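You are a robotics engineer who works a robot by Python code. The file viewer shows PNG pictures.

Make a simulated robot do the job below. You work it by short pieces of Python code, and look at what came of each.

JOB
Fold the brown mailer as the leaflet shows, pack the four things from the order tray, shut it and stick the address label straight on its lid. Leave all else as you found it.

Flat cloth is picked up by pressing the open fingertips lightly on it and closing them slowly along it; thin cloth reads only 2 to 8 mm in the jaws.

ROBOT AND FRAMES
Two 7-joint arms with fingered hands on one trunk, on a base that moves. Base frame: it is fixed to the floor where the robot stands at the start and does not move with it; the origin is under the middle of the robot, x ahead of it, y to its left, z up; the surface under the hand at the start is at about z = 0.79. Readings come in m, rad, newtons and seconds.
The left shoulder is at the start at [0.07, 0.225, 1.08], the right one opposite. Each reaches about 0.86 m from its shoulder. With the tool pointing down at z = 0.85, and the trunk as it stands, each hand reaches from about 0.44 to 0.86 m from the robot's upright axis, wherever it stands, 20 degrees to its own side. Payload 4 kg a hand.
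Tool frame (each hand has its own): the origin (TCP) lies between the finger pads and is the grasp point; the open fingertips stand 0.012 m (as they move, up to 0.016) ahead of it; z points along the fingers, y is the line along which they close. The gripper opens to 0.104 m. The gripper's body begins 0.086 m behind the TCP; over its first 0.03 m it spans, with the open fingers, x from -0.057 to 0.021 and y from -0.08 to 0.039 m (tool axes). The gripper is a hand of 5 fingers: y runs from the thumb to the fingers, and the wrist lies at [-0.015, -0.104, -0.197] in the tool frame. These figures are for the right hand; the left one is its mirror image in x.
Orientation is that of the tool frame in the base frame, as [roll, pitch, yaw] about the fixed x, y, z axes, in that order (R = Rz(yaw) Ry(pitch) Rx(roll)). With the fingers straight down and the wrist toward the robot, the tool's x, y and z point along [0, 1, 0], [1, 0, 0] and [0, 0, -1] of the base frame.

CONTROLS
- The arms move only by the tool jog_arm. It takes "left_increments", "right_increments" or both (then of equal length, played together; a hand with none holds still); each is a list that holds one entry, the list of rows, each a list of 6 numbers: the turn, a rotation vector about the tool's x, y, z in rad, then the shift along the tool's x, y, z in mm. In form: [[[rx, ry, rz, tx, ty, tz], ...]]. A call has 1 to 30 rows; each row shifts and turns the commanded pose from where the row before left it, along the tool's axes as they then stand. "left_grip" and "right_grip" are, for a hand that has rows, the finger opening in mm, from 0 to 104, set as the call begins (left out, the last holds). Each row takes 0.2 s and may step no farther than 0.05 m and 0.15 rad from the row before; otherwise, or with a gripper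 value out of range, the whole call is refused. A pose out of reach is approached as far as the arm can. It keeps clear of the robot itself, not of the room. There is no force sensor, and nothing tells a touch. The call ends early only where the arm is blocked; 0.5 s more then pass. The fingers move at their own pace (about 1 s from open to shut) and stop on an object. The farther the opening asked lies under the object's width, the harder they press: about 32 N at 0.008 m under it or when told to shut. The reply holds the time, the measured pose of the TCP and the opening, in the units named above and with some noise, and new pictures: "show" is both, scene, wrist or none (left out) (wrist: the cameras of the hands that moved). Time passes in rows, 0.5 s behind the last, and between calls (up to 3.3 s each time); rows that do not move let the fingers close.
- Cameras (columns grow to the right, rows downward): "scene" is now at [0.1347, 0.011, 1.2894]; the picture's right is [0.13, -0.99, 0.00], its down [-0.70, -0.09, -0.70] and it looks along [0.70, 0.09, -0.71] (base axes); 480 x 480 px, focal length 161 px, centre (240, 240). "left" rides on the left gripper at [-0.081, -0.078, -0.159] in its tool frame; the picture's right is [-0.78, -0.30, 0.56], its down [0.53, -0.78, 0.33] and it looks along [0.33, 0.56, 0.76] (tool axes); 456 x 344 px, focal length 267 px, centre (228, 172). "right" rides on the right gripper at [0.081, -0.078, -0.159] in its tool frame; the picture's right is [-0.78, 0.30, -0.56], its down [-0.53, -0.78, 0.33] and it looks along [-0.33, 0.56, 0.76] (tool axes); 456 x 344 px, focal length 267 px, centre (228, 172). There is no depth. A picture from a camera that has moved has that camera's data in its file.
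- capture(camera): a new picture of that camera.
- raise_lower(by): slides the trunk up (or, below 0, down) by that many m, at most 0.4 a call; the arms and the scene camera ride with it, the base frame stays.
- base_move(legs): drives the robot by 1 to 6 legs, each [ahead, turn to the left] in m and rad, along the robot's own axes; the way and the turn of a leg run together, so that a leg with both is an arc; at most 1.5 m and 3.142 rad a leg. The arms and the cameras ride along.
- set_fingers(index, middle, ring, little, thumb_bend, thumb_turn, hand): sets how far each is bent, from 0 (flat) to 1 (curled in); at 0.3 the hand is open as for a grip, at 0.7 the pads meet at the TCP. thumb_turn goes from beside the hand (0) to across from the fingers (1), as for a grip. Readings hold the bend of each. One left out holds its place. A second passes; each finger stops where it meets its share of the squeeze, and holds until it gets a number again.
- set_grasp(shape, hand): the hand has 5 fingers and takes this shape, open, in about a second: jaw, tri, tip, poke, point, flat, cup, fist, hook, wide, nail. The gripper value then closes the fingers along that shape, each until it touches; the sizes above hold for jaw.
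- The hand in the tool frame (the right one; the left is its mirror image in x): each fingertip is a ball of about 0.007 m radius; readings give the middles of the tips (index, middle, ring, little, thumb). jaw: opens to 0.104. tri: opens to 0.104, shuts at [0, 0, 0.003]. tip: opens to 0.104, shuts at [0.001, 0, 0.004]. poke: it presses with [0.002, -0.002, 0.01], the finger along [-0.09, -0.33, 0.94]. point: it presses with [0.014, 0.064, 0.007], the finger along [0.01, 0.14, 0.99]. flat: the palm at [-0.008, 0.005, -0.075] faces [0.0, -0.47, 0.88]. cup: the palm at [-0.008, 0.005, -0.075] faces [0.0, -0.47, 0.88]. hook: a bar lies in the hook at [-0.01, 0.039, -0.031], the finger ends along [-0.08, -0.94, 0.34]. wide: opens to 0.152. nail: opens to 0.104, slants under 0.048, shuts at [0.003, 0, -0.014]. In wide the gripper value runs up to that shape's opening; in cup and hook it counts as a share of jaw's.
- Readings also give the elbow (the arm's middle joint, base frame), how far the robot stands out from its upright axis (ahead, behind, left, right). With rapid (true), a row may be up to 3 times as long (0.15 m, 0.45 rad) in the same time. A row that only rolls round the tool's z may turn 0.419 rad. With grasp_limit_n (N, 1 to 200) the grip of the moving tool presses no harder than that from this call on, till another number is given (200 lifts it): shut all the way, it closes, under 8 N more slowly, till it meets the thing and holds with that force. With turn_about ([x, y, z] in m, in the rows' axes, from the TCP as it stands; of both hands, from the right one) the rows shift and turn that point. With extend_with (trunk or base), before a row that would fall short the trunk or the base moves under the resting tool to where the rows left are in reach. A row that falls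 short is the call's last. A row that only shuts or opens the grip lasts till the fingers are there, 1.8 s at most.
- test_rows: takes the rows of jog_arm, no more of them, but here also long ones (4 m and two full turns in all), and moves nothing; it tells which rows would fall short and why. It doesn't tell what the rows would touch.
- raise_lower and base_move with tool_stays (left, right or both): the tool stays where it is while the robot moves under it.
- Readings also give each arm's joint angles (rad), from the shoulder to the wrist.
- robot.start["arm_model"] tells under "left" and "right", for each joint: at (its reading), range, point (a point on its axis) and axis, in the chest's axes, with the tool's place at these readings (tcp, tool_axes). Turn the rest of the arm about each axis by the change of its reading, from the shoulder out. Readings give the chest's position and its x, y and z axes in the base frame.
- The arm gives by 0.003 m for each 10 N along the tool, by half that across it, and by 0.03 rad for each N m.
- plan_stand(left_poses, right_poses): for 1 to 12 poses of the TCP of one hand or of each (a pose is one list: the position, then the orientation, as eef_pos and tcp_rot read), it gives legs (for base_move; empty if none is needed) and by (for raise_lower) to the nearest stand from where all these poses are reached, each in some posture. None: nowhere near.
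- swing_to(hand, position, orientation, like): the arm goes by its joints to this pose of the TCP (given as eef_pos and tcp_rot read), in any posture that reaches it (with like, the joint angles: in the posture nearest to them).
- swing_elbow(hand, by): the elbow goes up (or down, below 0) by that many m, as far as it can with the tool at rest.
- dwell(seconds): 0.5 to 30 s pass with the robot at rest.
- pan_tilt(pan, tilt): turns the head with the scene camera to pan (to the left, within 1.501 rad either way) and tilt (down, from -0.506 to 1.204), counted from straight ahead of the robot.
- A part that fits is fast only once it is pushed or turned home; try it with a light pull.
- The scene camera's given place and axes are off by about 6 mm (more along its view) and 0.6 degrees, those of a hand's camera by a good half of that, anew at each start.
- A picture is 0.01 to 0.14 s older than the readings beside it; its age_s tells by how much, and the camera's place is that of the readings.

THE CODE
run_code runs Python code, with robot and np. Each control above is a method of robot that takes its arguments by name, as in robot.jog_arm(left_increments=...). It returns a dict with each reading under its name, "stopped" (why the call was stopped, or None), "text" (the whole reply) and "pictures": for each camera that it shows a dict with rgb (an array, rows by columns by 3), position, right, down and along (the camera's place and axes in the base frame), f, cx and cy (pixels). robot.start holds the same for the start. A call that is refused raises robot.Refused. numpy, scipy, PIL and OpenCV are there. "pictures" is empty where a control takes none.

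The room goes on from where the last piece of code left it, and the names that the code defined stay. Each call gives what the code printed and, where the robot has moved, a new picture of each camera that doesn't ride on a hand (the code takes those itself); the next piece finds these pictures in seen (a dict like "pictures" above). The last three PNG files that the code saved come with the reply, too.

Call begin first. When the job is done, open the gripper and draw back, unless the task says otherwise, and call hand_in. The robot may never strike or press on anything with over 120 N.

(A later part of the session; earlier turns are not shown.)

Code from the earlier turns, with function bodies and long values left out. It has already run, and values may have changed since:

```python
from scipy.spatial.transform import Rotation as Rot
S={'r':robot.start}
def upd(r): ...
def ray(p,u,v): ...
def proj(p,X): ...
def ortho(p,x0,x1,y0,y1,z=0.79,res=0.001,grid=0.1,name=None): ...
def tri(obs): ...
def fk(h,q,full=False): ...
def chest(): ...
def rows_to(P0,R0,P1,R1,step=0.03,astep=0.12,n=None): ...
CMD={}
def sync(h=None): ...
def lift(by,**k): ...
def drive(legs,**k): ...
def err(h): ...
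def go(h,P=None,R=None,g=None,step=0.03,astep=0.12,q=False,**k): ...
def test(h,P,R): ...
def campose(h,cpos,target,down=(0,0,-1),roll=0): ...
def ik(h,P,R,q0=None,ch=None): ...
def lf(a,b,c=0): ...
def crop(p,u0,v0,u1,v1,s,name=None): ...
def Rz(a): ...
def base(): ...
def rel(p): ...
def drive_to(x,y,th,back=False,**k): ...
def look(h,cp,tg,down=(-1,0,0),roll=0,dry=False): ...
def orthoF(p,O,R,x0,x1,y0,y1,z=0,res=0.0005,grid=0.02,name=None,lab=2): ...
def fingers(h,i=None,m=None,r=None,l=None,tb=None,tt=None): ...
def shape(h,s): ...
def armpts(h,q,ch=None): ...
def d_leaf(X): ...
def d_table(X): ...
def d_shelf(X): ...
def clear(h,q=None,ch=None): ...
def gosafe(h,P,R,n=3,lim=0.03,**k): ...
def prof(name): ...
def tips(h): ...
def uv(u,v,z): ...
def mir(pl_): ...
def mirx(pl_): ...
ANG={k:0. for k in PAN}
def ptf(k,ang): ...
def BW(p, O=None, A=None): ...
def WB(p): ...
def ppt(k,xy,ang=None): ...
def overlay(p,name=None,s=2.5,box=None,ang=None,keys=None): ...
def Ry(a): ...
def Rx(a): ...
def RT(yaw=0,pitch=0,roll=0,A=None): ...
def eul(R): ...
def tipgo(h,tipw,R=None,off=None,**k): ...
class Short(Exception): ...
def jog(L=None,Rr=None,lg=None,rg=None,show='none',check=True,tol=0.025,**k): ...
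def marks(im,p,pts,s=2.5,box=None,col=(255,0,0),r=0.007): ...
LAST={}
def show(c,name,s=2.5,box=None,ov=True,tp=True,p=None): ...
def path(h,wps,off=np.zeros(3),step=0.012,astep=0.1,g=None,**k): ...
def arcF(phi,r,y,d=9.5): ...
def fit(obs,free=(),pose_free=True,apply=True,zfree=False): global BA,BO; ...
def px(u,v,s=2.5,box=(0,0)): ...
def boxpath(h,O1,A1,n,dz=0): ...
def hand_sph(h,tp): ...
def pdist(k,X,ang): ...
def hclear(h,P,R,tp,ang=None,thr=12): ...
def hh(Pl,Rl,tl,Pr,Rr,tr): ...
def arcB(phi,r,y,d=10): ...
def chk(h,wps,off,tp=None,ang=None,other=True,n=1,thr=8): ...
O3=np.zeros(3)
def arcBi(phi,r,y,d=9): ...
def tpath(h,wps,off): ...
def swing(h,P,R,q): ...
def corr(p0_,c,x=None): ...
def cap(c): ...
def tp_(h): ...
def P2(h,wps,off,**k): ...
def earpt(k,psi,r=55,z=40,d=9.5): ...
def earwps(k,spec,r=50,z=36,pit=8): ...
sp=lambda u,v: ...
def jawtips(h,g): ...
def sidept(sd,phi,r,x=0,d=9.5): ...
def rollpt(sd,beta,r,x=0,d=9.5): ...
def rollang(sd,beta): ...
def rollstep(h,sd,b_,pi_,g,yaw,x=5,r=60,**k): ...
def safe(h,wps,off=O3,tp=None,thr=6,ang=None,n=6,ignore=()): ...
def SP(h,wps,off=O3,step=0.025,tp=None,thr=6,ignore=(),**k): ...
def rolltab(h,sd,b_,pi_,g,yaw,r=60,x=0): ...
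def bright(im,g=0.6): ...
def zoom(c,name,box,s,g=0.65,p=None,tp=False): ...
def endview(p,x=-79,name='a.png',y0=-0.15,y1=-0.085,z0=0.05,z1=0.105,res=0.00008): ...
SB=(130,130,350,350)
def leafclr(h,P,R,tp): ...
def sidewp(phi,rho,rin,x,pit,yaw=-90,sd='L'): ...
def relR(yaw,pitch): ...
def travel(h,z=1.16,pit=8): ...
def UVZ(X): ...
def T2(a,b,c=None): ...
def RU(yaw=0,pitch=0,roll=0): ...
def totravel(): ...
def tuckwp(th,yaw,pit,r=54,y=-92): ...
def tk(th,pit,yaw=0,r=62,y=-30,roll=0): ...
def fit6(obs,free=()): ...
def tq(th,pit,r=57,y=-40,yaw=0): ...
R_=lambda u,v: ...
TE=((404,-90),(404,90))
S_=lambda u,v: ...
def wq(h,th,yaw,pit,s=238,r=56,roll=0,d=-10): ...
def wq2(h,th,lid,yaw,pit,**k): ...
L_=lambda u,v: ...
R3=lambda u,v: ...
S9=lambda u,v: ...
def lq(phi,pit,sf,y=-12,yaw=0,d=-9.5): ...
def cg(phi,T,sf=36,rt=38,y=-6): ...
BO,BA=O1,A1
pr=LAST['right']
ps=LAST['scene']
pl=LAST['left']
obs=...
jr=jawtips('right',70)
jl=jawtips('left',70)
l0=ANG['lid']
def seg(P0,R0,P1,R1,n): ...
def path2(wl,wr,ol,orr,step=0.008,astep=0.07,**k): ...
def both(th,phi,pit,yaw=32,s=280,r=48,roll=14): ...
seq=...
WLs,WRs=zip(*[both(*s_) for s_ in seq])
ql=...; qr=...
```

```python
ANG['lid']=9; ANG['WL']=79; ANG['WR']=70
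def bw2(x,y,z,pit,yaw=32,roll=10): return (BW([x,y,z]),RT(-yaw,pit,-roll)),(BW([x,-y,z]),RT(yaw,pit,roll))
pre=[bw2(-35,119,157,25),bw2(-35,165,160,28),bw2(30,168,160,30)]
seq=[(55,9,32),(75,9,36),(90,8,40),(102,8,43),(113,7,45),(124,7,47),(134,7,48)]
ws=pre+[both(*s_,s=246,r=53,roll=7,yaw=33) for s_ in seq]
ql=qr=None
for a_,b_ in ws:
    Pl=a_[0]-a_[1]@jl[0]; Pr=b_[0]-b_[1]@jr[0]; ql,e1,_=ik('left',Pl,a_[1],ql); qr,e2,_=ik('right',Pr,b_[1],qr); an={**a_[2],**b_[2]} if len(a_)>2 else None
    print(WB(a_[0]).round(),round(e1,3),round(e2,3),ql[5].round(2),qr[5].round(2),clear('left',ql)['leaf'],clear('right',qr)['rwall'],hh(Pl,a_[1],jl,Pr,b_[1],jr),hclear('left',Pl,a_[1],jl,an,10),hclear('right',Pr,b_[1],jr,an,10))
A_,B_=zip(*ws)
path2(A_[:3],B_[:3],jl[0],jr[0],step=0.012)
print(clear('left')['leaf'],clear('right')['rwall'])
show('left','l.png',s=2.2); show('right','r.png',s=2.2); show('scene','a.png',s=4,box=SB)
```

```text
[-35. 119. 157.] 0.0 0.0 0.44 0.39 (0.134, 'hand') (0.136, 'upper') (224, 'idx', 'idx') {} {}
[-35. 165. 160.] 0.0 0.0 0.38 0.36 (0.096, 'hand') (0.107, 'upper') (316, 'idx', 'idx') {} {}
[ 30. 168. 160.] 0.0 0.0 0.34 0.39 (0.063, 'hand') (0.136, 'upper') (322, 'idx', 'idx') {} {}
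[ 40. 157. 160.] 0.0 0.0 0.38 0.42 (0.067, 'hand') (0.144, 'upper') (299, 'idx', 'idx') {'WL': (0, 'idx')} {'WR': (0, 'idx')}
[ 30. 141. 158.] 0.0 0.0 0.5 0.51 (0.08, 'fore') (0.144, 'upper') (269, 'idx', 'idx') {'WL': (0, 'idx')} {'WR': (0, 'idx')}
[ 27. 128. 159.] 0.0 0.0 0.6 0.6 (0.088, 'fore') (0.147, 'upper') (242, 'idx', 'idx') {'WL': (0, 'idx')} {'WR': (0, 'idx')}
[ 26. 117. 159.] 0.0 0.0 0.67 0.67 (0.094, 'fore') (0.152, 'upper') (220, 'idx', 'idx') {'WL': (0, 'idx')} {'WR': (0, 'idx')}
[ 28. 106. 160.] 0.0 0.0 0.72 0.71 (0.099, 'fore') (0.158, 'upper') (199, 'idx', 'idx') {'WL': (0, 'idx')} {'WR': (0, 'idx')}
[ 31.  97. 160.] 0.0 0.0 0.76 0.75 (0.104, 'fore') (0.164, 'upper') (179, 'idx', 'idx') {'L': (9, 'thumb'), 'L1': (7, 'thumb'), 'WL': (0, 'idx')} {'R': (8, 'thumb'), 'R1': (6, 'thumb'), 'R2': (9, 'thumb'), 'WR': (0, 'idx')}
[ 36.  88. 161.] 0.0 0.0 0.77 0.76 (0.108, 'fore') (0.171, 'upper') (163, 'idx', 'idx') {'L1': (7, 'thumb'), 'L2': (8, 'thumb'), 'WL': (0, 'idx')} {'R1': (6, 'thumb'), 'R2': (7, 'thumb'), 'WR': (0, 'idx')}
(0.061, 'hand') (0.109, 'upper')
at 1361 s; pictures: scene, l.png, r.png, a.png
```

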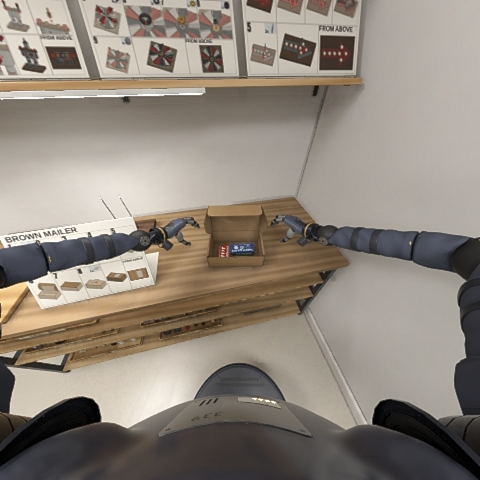

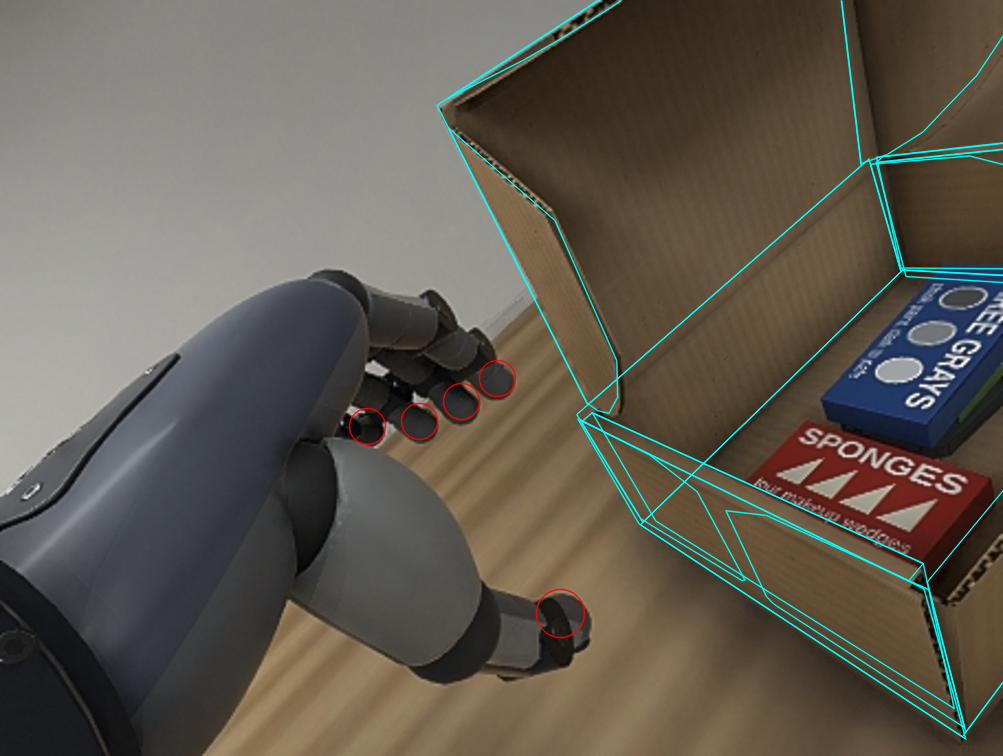

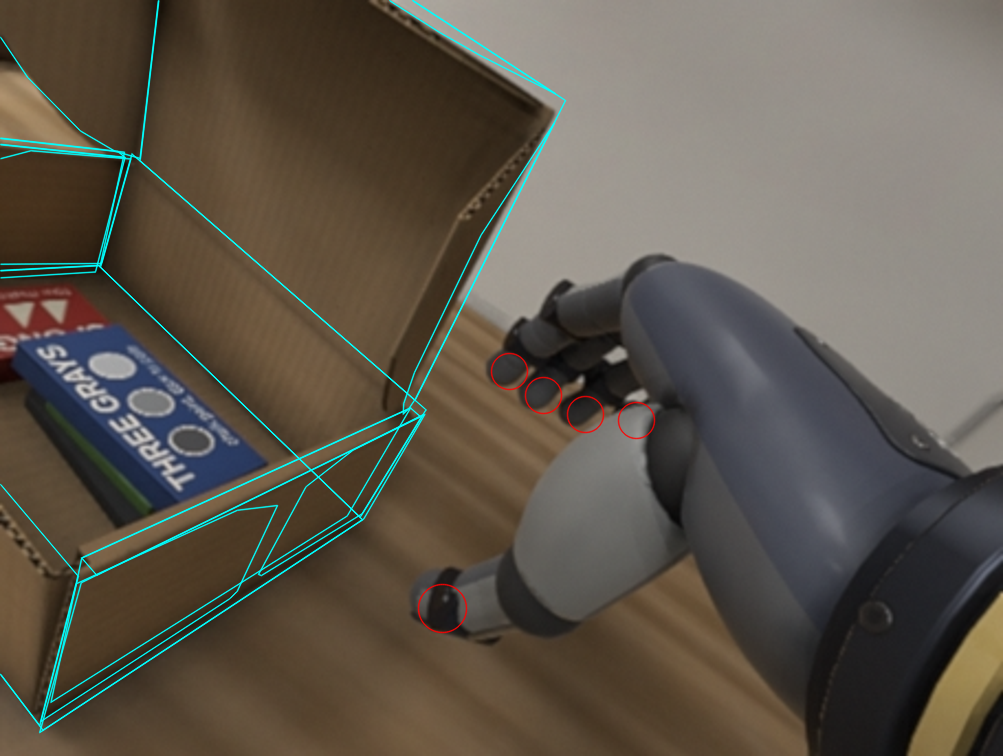

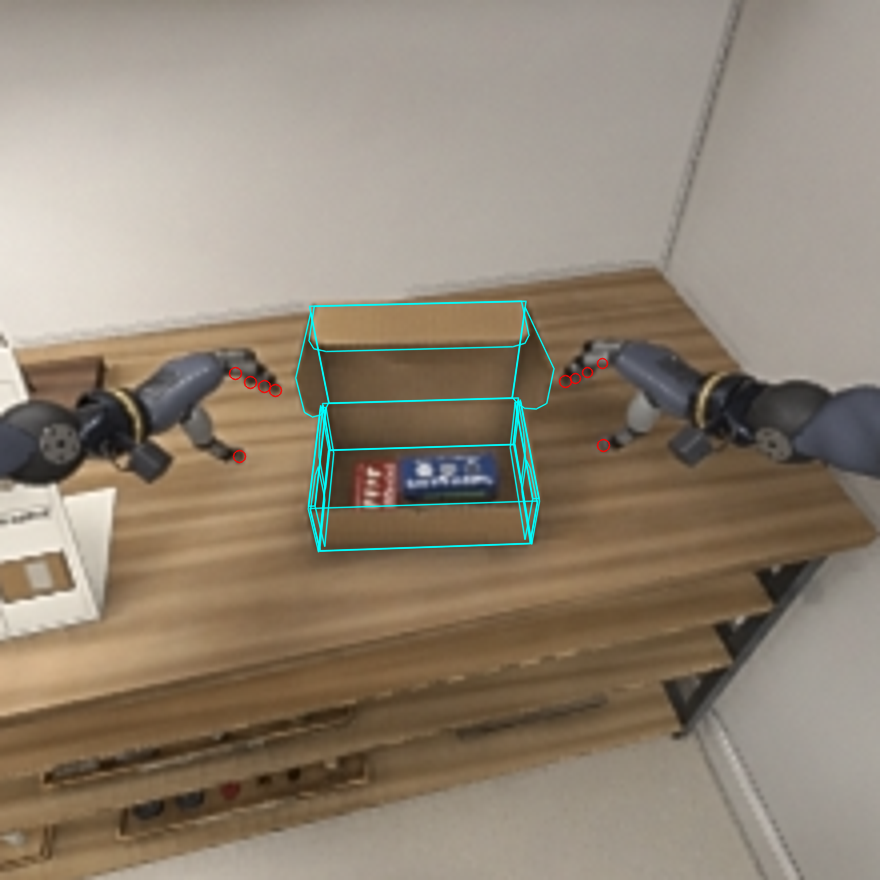

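```python
seq=[(55,9,32),(75,9,35),(90,8,38),(102,8,40),(113,7,41),(124,7,42),(133,7,42)]
ws=[both(*s_,s=249,r=53,roll=7,yaw=33) for s_ in seq]
a_,b_=ws[-1]; print(hclear('left',a_[0]-a_[1]@jl[0],a_[1],jl,{**a_[2],**b_[2]},14))
A_,B_=zip(*ws)
path2(A_,B_,jl[0],jr[0],step=0.006)
ANG['WL']=ANG['WR']=133; ANG['lid']=7
print(WB(tips('left'))[0].round(1),WB(tips('right'))[0].round(1),clear('left')['leaf'],clear('right')['rwall'])
show('left','l.png',s=2.2); show('right','r.png',s=2.2); show('scene','a.png',s=4,box=SB)
```

```text
{'WL': (0, 'idx')}
[ 35.7  86.2 161.3] [ 38.6 -88.6 162.9] (0.112, 'fore') (0.138, 'upper')
at 1366 s; pictures: scene, l.png, r.png, a.png
```

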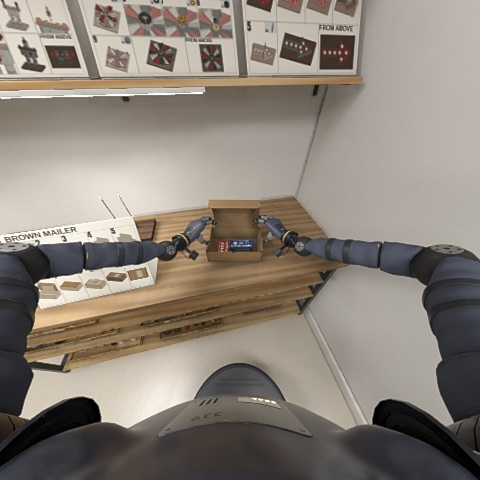

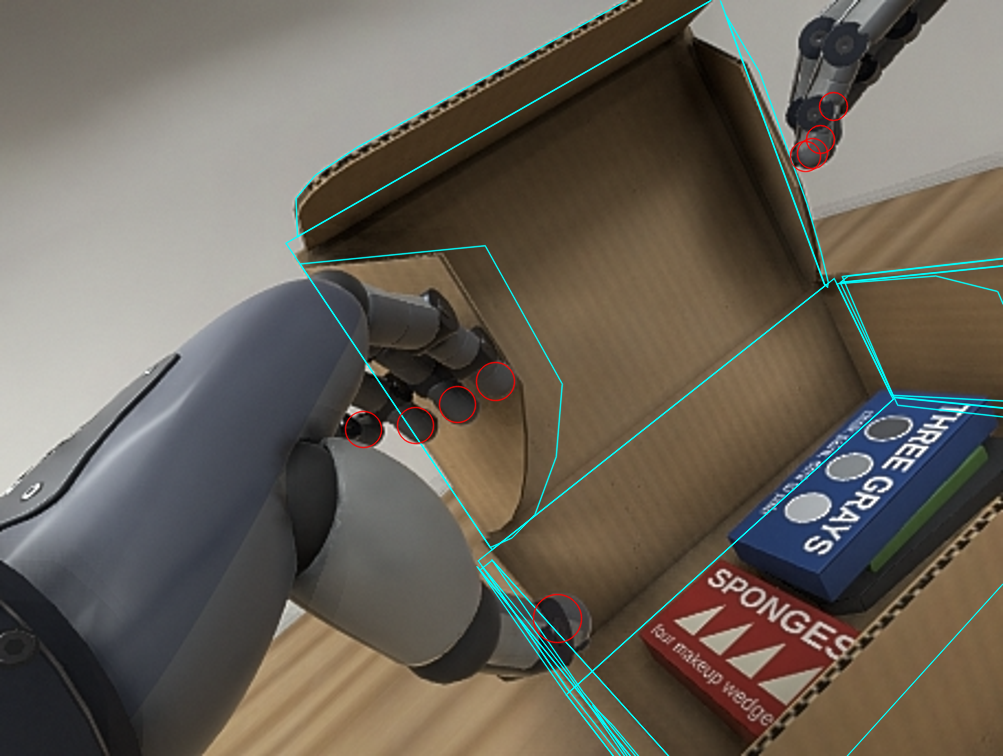

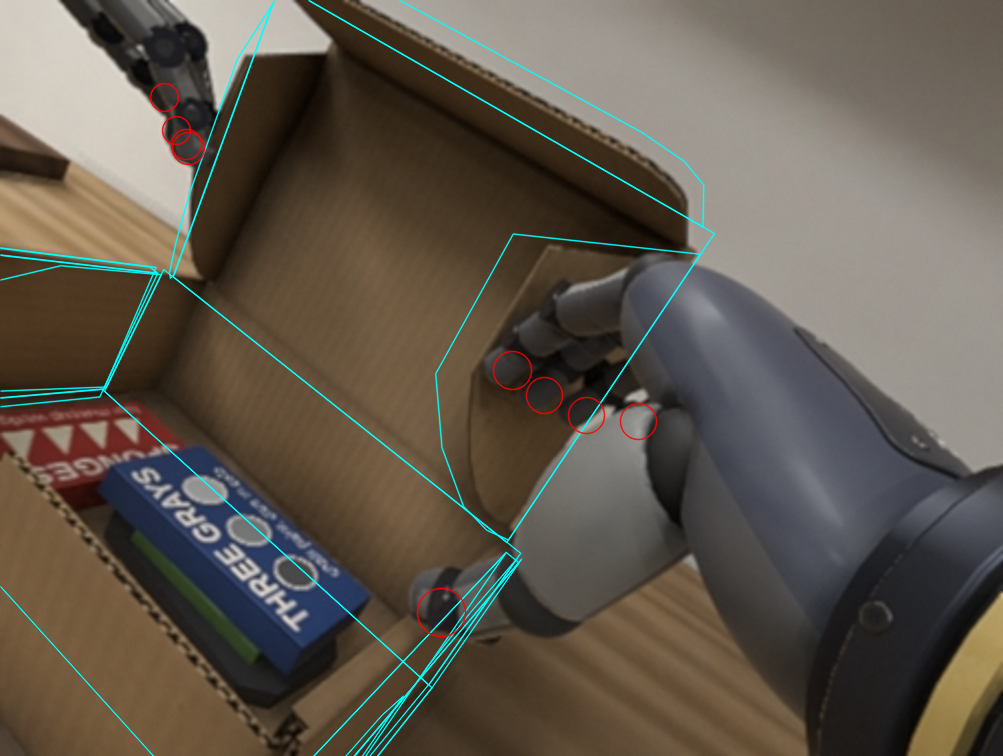

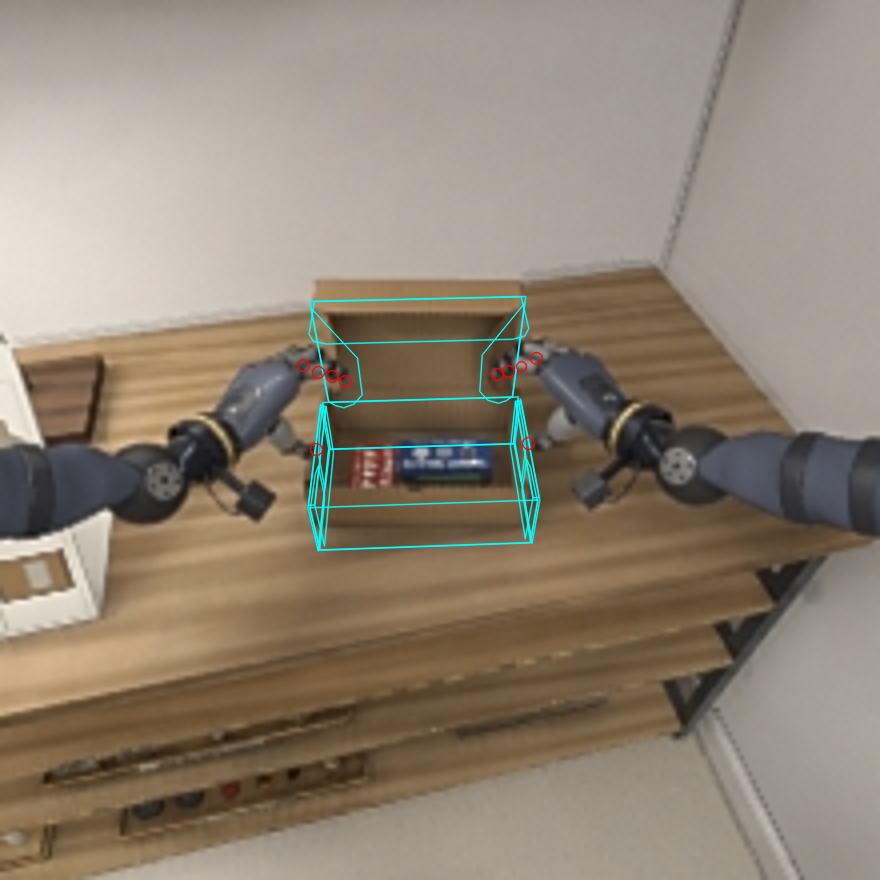

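```python
BO=BO+Rz(BA)@np.array([0.026,0,0]); ANG['lid']=6
ws=[both(*s_,s=249,r=66,roll=7,yaw=33) for s_ in [(105,6,41),(88,6,39),(68,6,35)]]+[bw2(-5,172,165,28),bw2(-60,205,200,18,roll=0)]
A_,B_=zip(*ws)
ANG['WL']=ANG['WR']=78
chk('left',A_[2:],jl[0],tp=jl,other=False); chk('right',B_[2:],jr[0],tp=jr,other=False)
path2(A_,B_,jl[0],jr[0],step=0.012)
print(clear('left')['leaf'],clear('right')['rwall'],S['r']['left_joint angles'],S['r']['right_joint angles'])
show('left','l.png',s=2.2); show('right','r.png',s=2.2); show('scene','a.png',s=4,box=SB)
```

```text
0 [ 25. 152. 164.] {'WL': (0, 'idx')}   
1 [ -5. 172. 165.] {}   
2 [-60. 205. 200.] {}   
0 [  25. -152.  164.] {'WR': (0, 'idx')}   
1 [  -5. -172.  165.] {}   
2 [ -60. -205.  200.] {}   
Traceback (most recent call last):
  File "code244", line 7, in <module>
    path2(A_,B_,jl[0],jr[0],step=0.012)
    ~~~~~^^^^^^^^^^^^^^^^^^^^^^^^^^^^^^
  File "code240", line 14, in path2
    return jog(L=L,Rr=Rr,**k)
  File "code25", line 11, in jog
    if 'fall short' in tx: raise Short(tx.split('\n')[0])
                           ^^^^^^^^^^^^^^^^^^^^^^^^^^^^^^
Short: left hand would fall short: row 18 (row 18: joint 3, 5 at its end (1 is at the shoulder); short by 0.013 m and 0.052 rad; another posture of the arm reaches the last pose; with extend_with the robot looks for a place from which the rows are in reach)
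at 1366 s; pictures: scene
```

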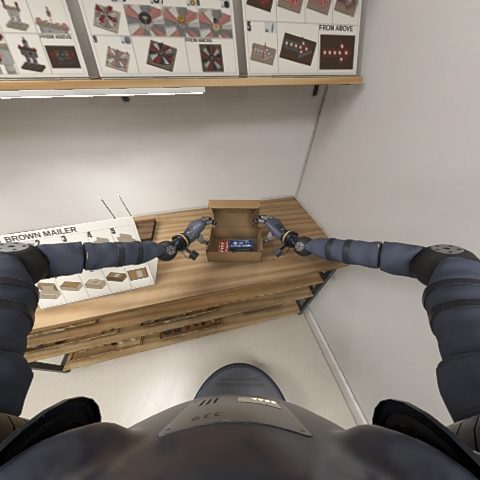

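```python
print(S['r']['left_joint angles'],S['r']['right_joint angles'])
ws=[both(*s_,s=249,r=66,roll=7,yaw=33) for s_ in [(105,6,41),(88,6,39),(68,6,37)]]+[bw2(-5,172,165,35,roll=7),bw2(-100,185,230,33,roll=7)]
A_,B_=zip(*ws)
print(tpath('left',A_,jl[0]),tpath('right',B_,jr[0]))
path2(A_,B_,jl[0],jr[0],step=0.012)
print(clear('left'),clear('right'),S['r']['left_joint angles'],S['r']['right_joint angles'])
QN=[1.3,0.8,-1.5,1.8,1.0,-1.0,0.7]
for h,P,R in (('left',BW([-120,190,240]),RT(-25,12)),('right',BW([-120,-170,240]),RT(20,12))):
    q,a,b=ik(h,P,R,QN); print(h,q.round(2),a,clear(h,q))
show('scene','a.png',s=4,box=SB)
```

```text
[1.374, 0.766, -2.012, 1.555, 2.135, 0.476, -0.475] [1.316, 0.691, -1.904, 1.47, 2.009, 0.37, -0.407]
every row is in reach every row is in reach
{'leaf': (0.119, 'hand'), 'table': (0.232, 'hand'), 'shelf': (0.413, 'hand'), 'rwall': (0.789, 'hand'), 'bwall': (0.512, 'hand')} {'leaf': (0.604, 'hand'), 'table': (0.234, 'hand'), 'shelf': (0.486, 'hand'), 'rwall': (0.069, 'upper'), 'bwall': (0.607, 'hand')} [1.855, 1.215, -2.367, 2.051, 2.459, 0.304, -0.812] [1.798, 1.112, -2.292, 1.972, 2.34, 0.255, -0.667]
left [ 1.33  1.11 -1.4   2.06  0.92 -0.88  0.74] 1.8172342230162318e-06 {'leaf': (0.156, 'hand'), 'table': (0.283, 'hand'), 'shelf': (0.367, 'hand'), 'rwall': (0.723, 'cam'), 'bwall': (0.496, 'hand')}
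right [ 1.34  0.95 -1.4   2.01  0.84 -0.96  0.84] 1.5547972347035115e-06 {'leaf': (0.532, 'cam'), 'table': (0.283, 'hand'), 'shelf': (0.431, 'hand'), 'rwall': (0.091, 'upper'), 'bwall': (0.575, 'hand')}
at 1370 s; pictures: scene, a.png
```

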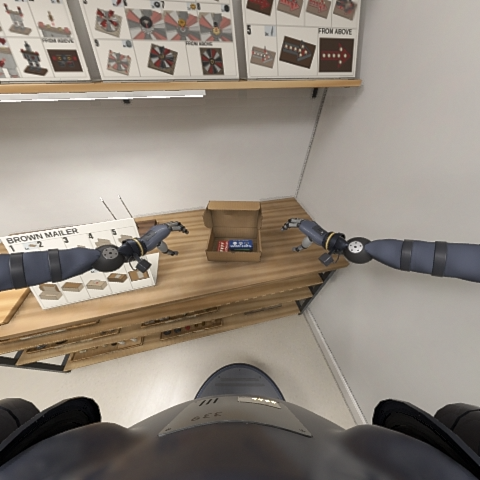

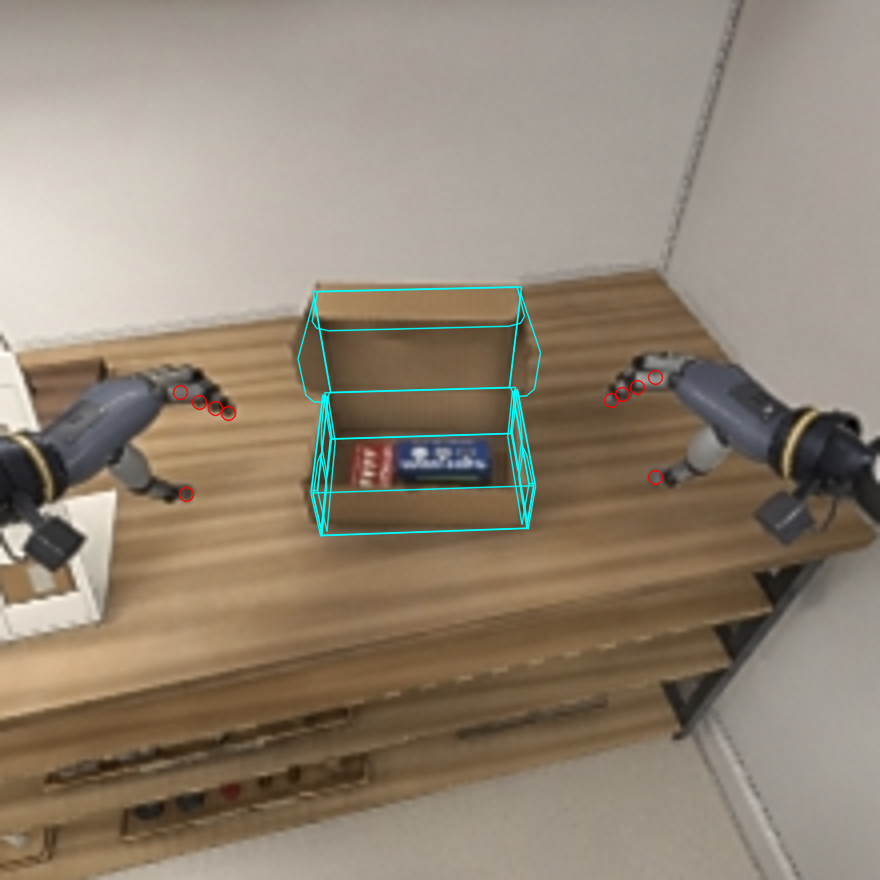

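```python
def swingchk(h,P,R,q0=QN):
    q,a,b=ik(h,P,R,q0); qa=np.array(S['r'][h+'_joint angles']); res={}; c,C=chest(); pts=[]
    for s in np.linspace(0,1,11):
        qq=qa+(q-qa)*s
        for k,v in clear(h,qq).items():
            if k not in res or v[0]<res[k][0]: res[k]=v
        p,r=fk(h,qq); Pw=C@p+c; pts.append(WB(Pw).round()); hc=hclear(h,Pw,C@r,tp_(h),None,30)
        if hc: print('  near',s,hc)
    print(h,q.round(2),round(a,4),res,np.array(pts).min(0),np.array(pts).max(0)); return q
Pl,Rl=BW([-130,185,250]),RT(-25,12); ql=swingchk('left',Pl,Rl)
swing('left',Pl,Rl,ql)
SP('right',[(BW([-120,-100,240]),None)],jr[0])
Pr,Rr_=BW([-140,-110,250]),RT(10,10); qr=swingchk('right',Pr,Rr_)
```

```text
left [ 1.35  1.12 -1.39  2.1   0.93 -0.91  0.76] 0.0 {'leaf': (0.119, 'hand'), 'table': (0.232, 'hand'), 'shelf': (0.37, 'hand'), 'rwall': (0.715, 'hand'), 'bwall': (0.507, 'hand')} [-193.  123.  208.] [-129.  207.  250.]
[1.314, 1.115, -1.347, 2.096, 0.935, -0.925, 0.745] {'leaf': (0.168, 'hand'), 'table': (0.294, 'hand'), 'shelf': (0.368, 'hand'), 'rwall': (0.719, 'cam'), 'bwall': (0.506, 'hand')}
right [ 1.37  0.74 -1.4   2.08  0.71 -1.31  1.17] 0.0 {'leaf': (0.438, 'hand'), 'table': (0.245, 'hand'), 'shelf': (0.433, 'hand'), 'rwall': (0.102, 'upper'), 'bwall': (0.584, 'hand')} [-274. -123.  204.] [-140.   -9.  250.]
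at 1374 s; pictures: scene
```

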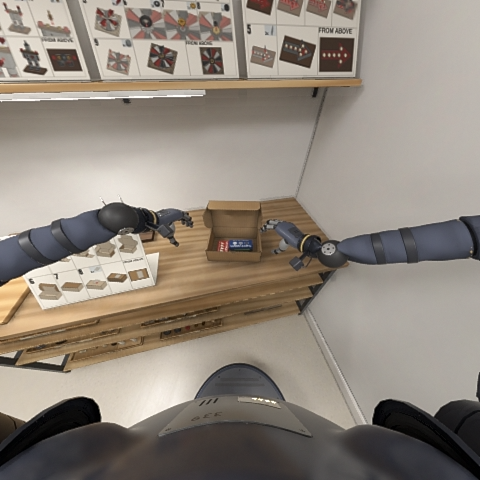

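```python
swing('right',Pr,Rr_,qr)
SP('left',[(BW([-60,215,190]),RT(-35,18))],g=45)
SP('right',[(BW([-90,-190,190]),RT(25,15))],g=45)
show('left','l.png',s=2.2); show('right','r.png',s=2.2); show('scene','a.png',s=4,box=SB)
```

```text
[1.403, 0.745, -1.438, 2.08, 0.721, -1.292, 1.187] {'leaf': (0.464, 'cam'), 'table': (0.295, 'hand'), 'shelf': (0.432, 'hand'), 'rwall': (0.126, 'upper'), 'bwall': (0.584, 'hand')}
at 1380 s; pictures: scene, l.png, r.png, a.png
```

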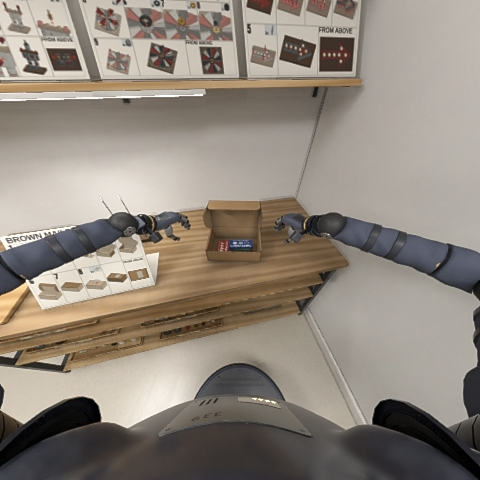

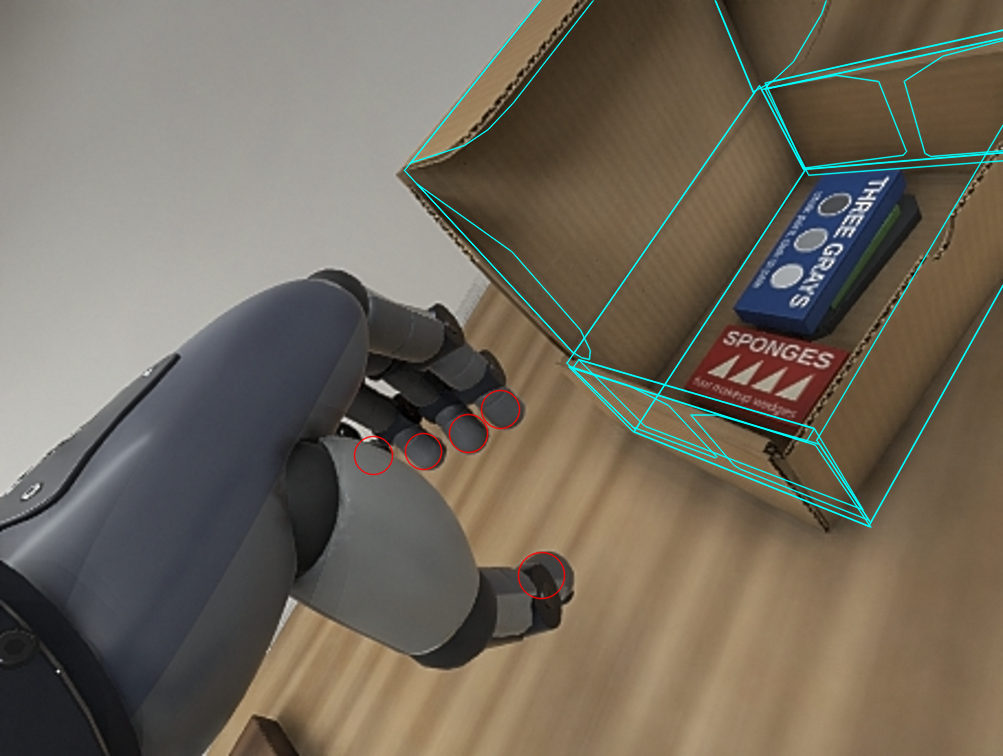

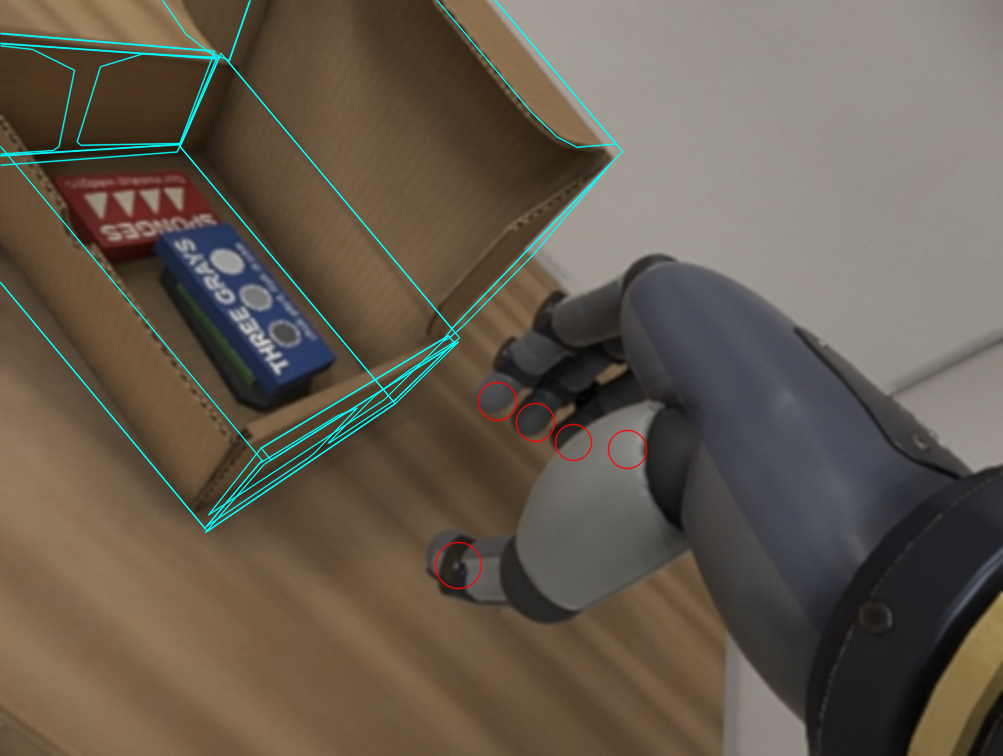

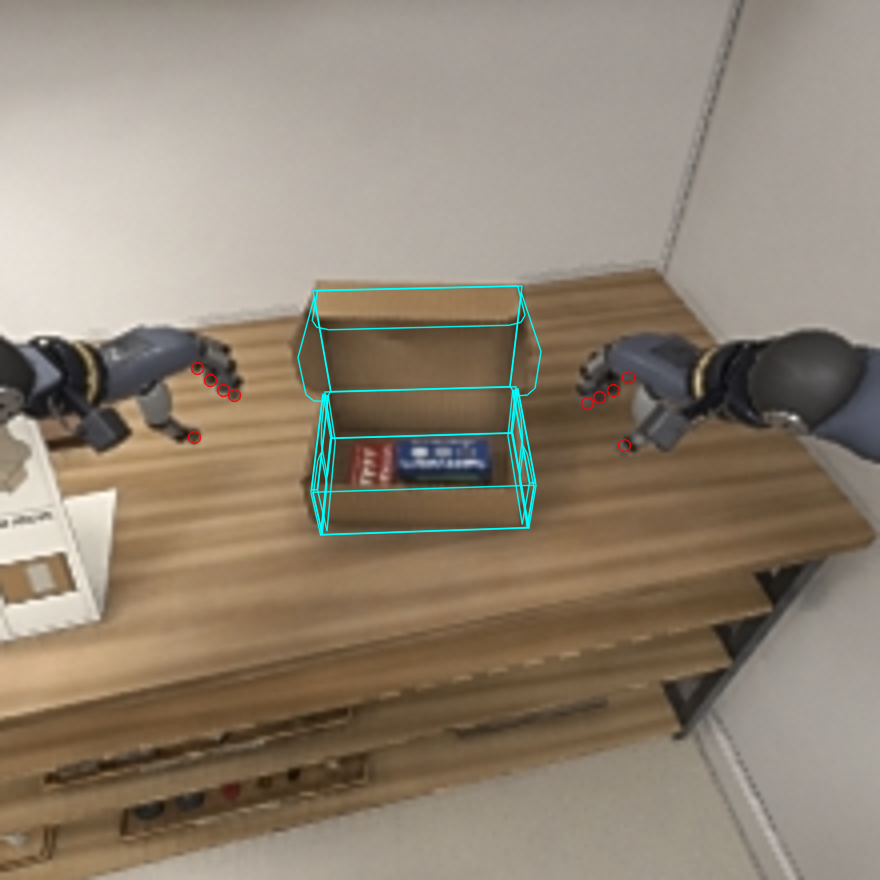

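```python
pr=LAST['right']; ps=LAST['scene']; pl=LAST['left']
obs=[(pl,'base',(-84,129,-2),R_(828,531)),(pl,'L',(-83,211,-1.5),R_(767,455)),(pl,'L',(83,211,-1.5),R_(558,363)),(pl,'lid',(326,118),R_(399,175)),(pl,'base',(81,-120),R_(815,175)),(pl,'WL',(291,192),R_(484,271)),(pl,'T',TE,R_(530,65)),
(pr,'base',(-84,-129,-2),R_(197,508)),(pr,'lid',(326,-118),R_(612,158)),(pr,'R',(-83,-211,-1.5),R_(247,441)),(pr,'base',(81,120),R_(192,152)),(pr,'WR',(291,-192),R_(512,228)),
(ps,'F',(-165.5,127),S_(305,484)),(ps,'F',(-165.5,-127),S_(528,490)),(ps,'base',(-84,128,-2),S_(311,524)),(ps,'base',(-84,-128,-2),S_(520,529))]
fit(obs,free=('lid','WL','WR','T'))
print(BO,np.degrees(BA))
SP('right',[(BW([-110,-90,150]),RT(5,5)),(BW([-86,-40,115]),RT(0,0))])
show('right','r.png',s=2.2)
P2('right',[(BW([-86,-40,52]),RT(0,0))],O3,step=0.012)
go('right',g=0,grasp_limit_n=30); upd(robot.dwell(seconds=0.6))
O1=BO+Rz(BA)@np.array([-0.030,-0.008,0]); A1=BA+np.radians(2)
P2('right',boxpath('right',O1,A1,5),O3,step=0.006); BO,BA=O1,A1
go('right',CMD['right'][0]-[0,0,0.005],step=0.003)
SP('left',[(BW([-60,215,190]),RT(-35,18))])
show('left','l.png',s=2.2); show('scene','a.png',s=4,box=SB)
```

```text
shift [ 6.7  6.8 -3.6  0. ] {'lid': np.float64(7.1), 'WL': np.float64(73.9), 'WR': np.float64(84.8), 'T': np.float64(82.5)} res [ 1.2  1.8 -0.3  0.4 -2.5  0.5 -2.  -0.8 -6.4  0.8 -0.7 -0.7  0.  -3.2  5.4  3.  -3.7  1.1  3.   3.9 -0.7 -2.5  2.2 -0.4 -0.6 -0.7 -1.3  0.5  0.6
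 -0.2  0.2]
[ 0.7738 -0.4379  0.793 ] 6.0602344635887935
right at [ 0.6942 -0.488   0.8449] err [ 1.7 -1.2 -0.1] [-0.   0.3  0.1] w 0.0
max u 0.681, v from -0.824 to -0.536
right at [ 0.6646 -0.5008  0.8451] err [-0.7 -0.1  5.1] [ 0.2 -0.4 -0.1] w 0.0
at 1391 s; pictures: scene, r.png, l.png, a.png
```

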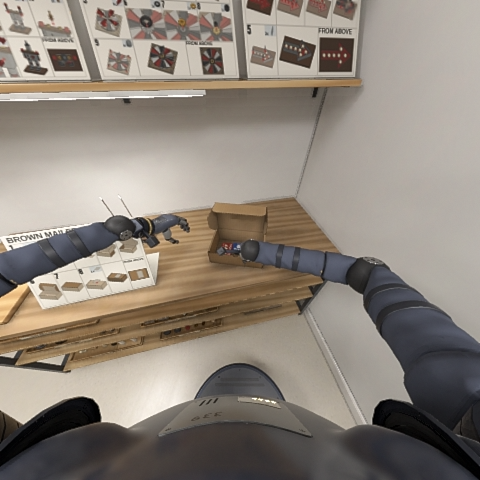

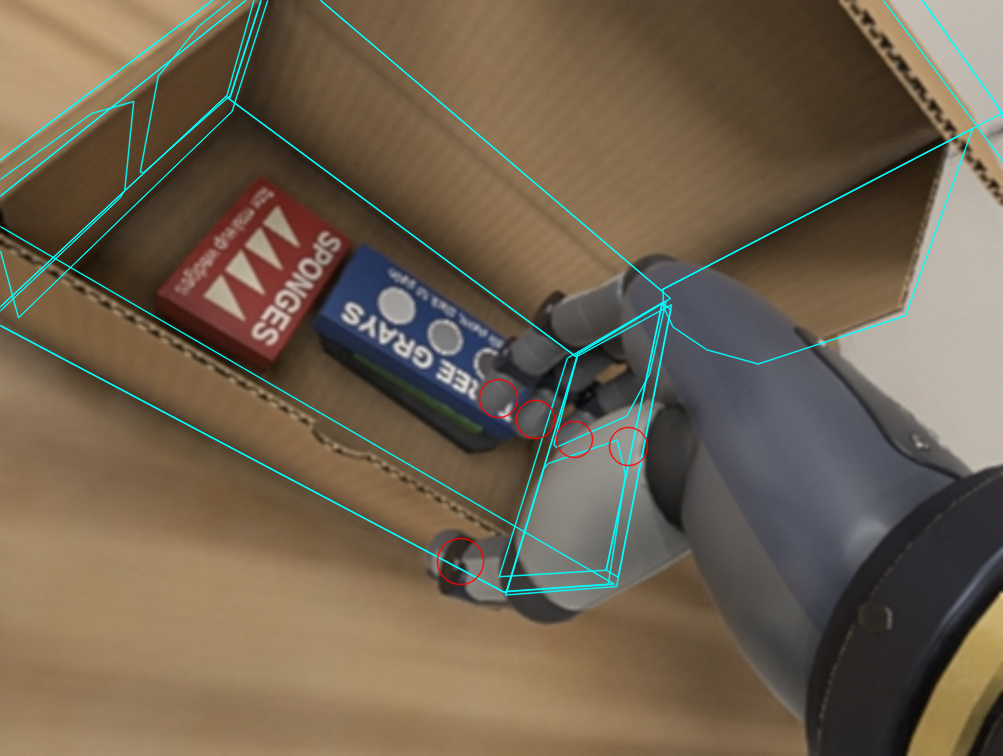

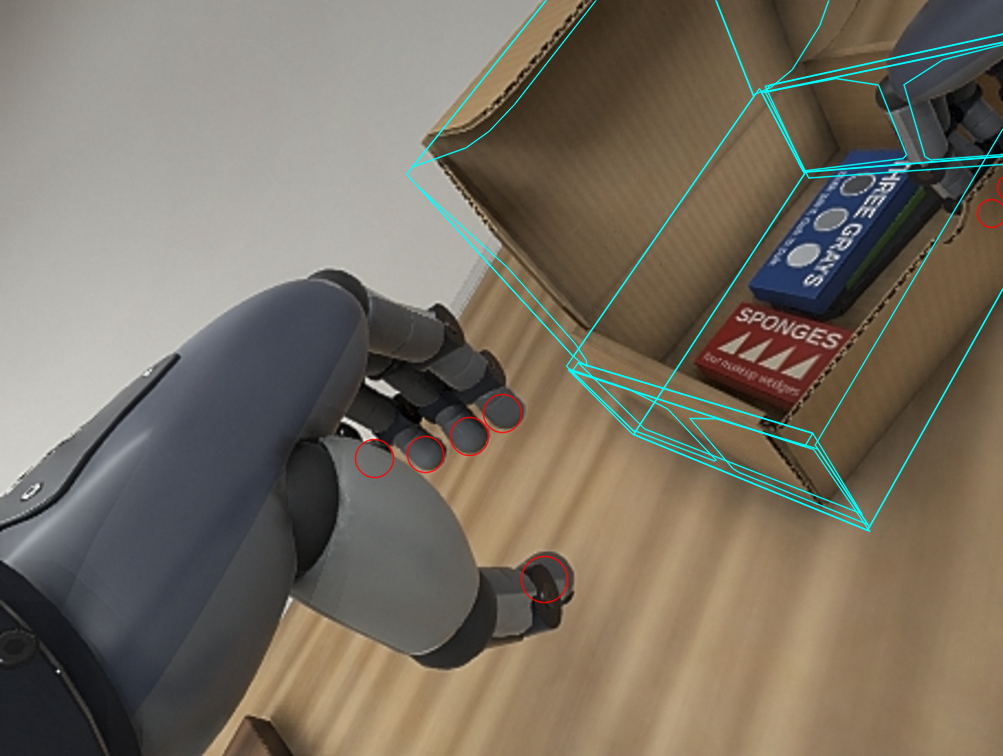

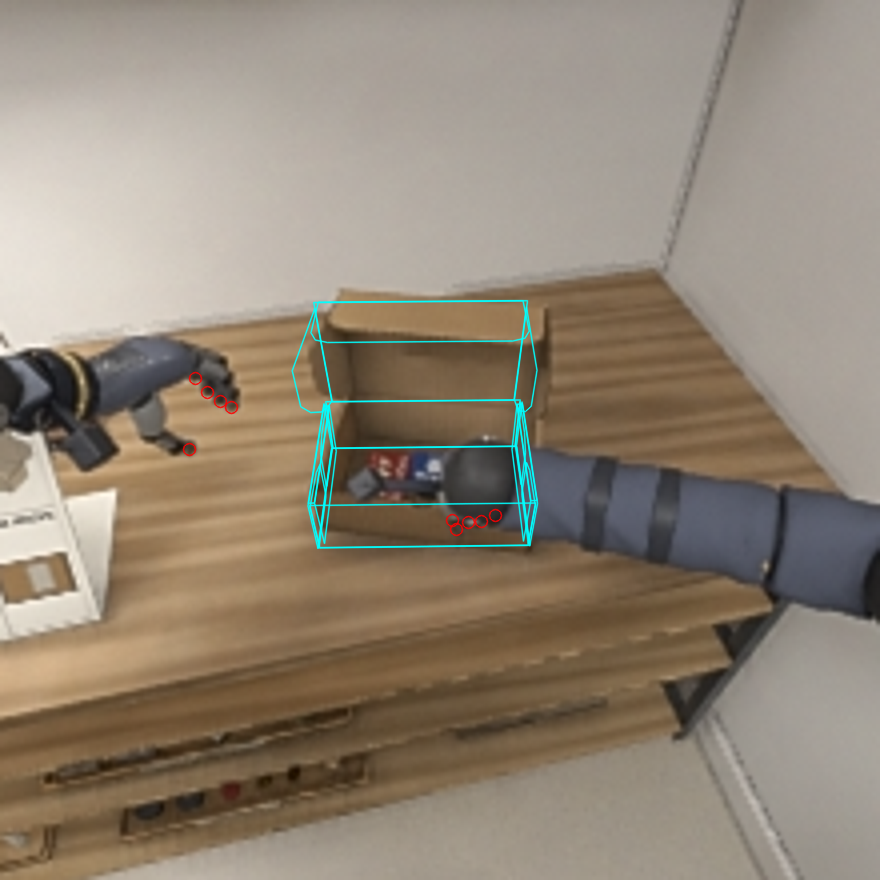

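```python
P,R=CMD['right']
go('right',P+[0,0,0.005],step=0.003,q=True)
go('right',P+[0,0,0.005],Rz(np.radians(11))@R,astep=0.04,q=True)
go('right',P,step=0.003)
show('left','l.png',s=2.2); show('scene','a.png',s=4,box=SB); show('right','r.png',s=2.2)
```

```text
right at [ 0.6657 -0.5014  0.8443] err [ 0.4 -0.7  4.3] [ 0.3 -0.2 -0.1] w 0.0
at 1395 s; pictures: scene, l.png, a.png, r.png
```

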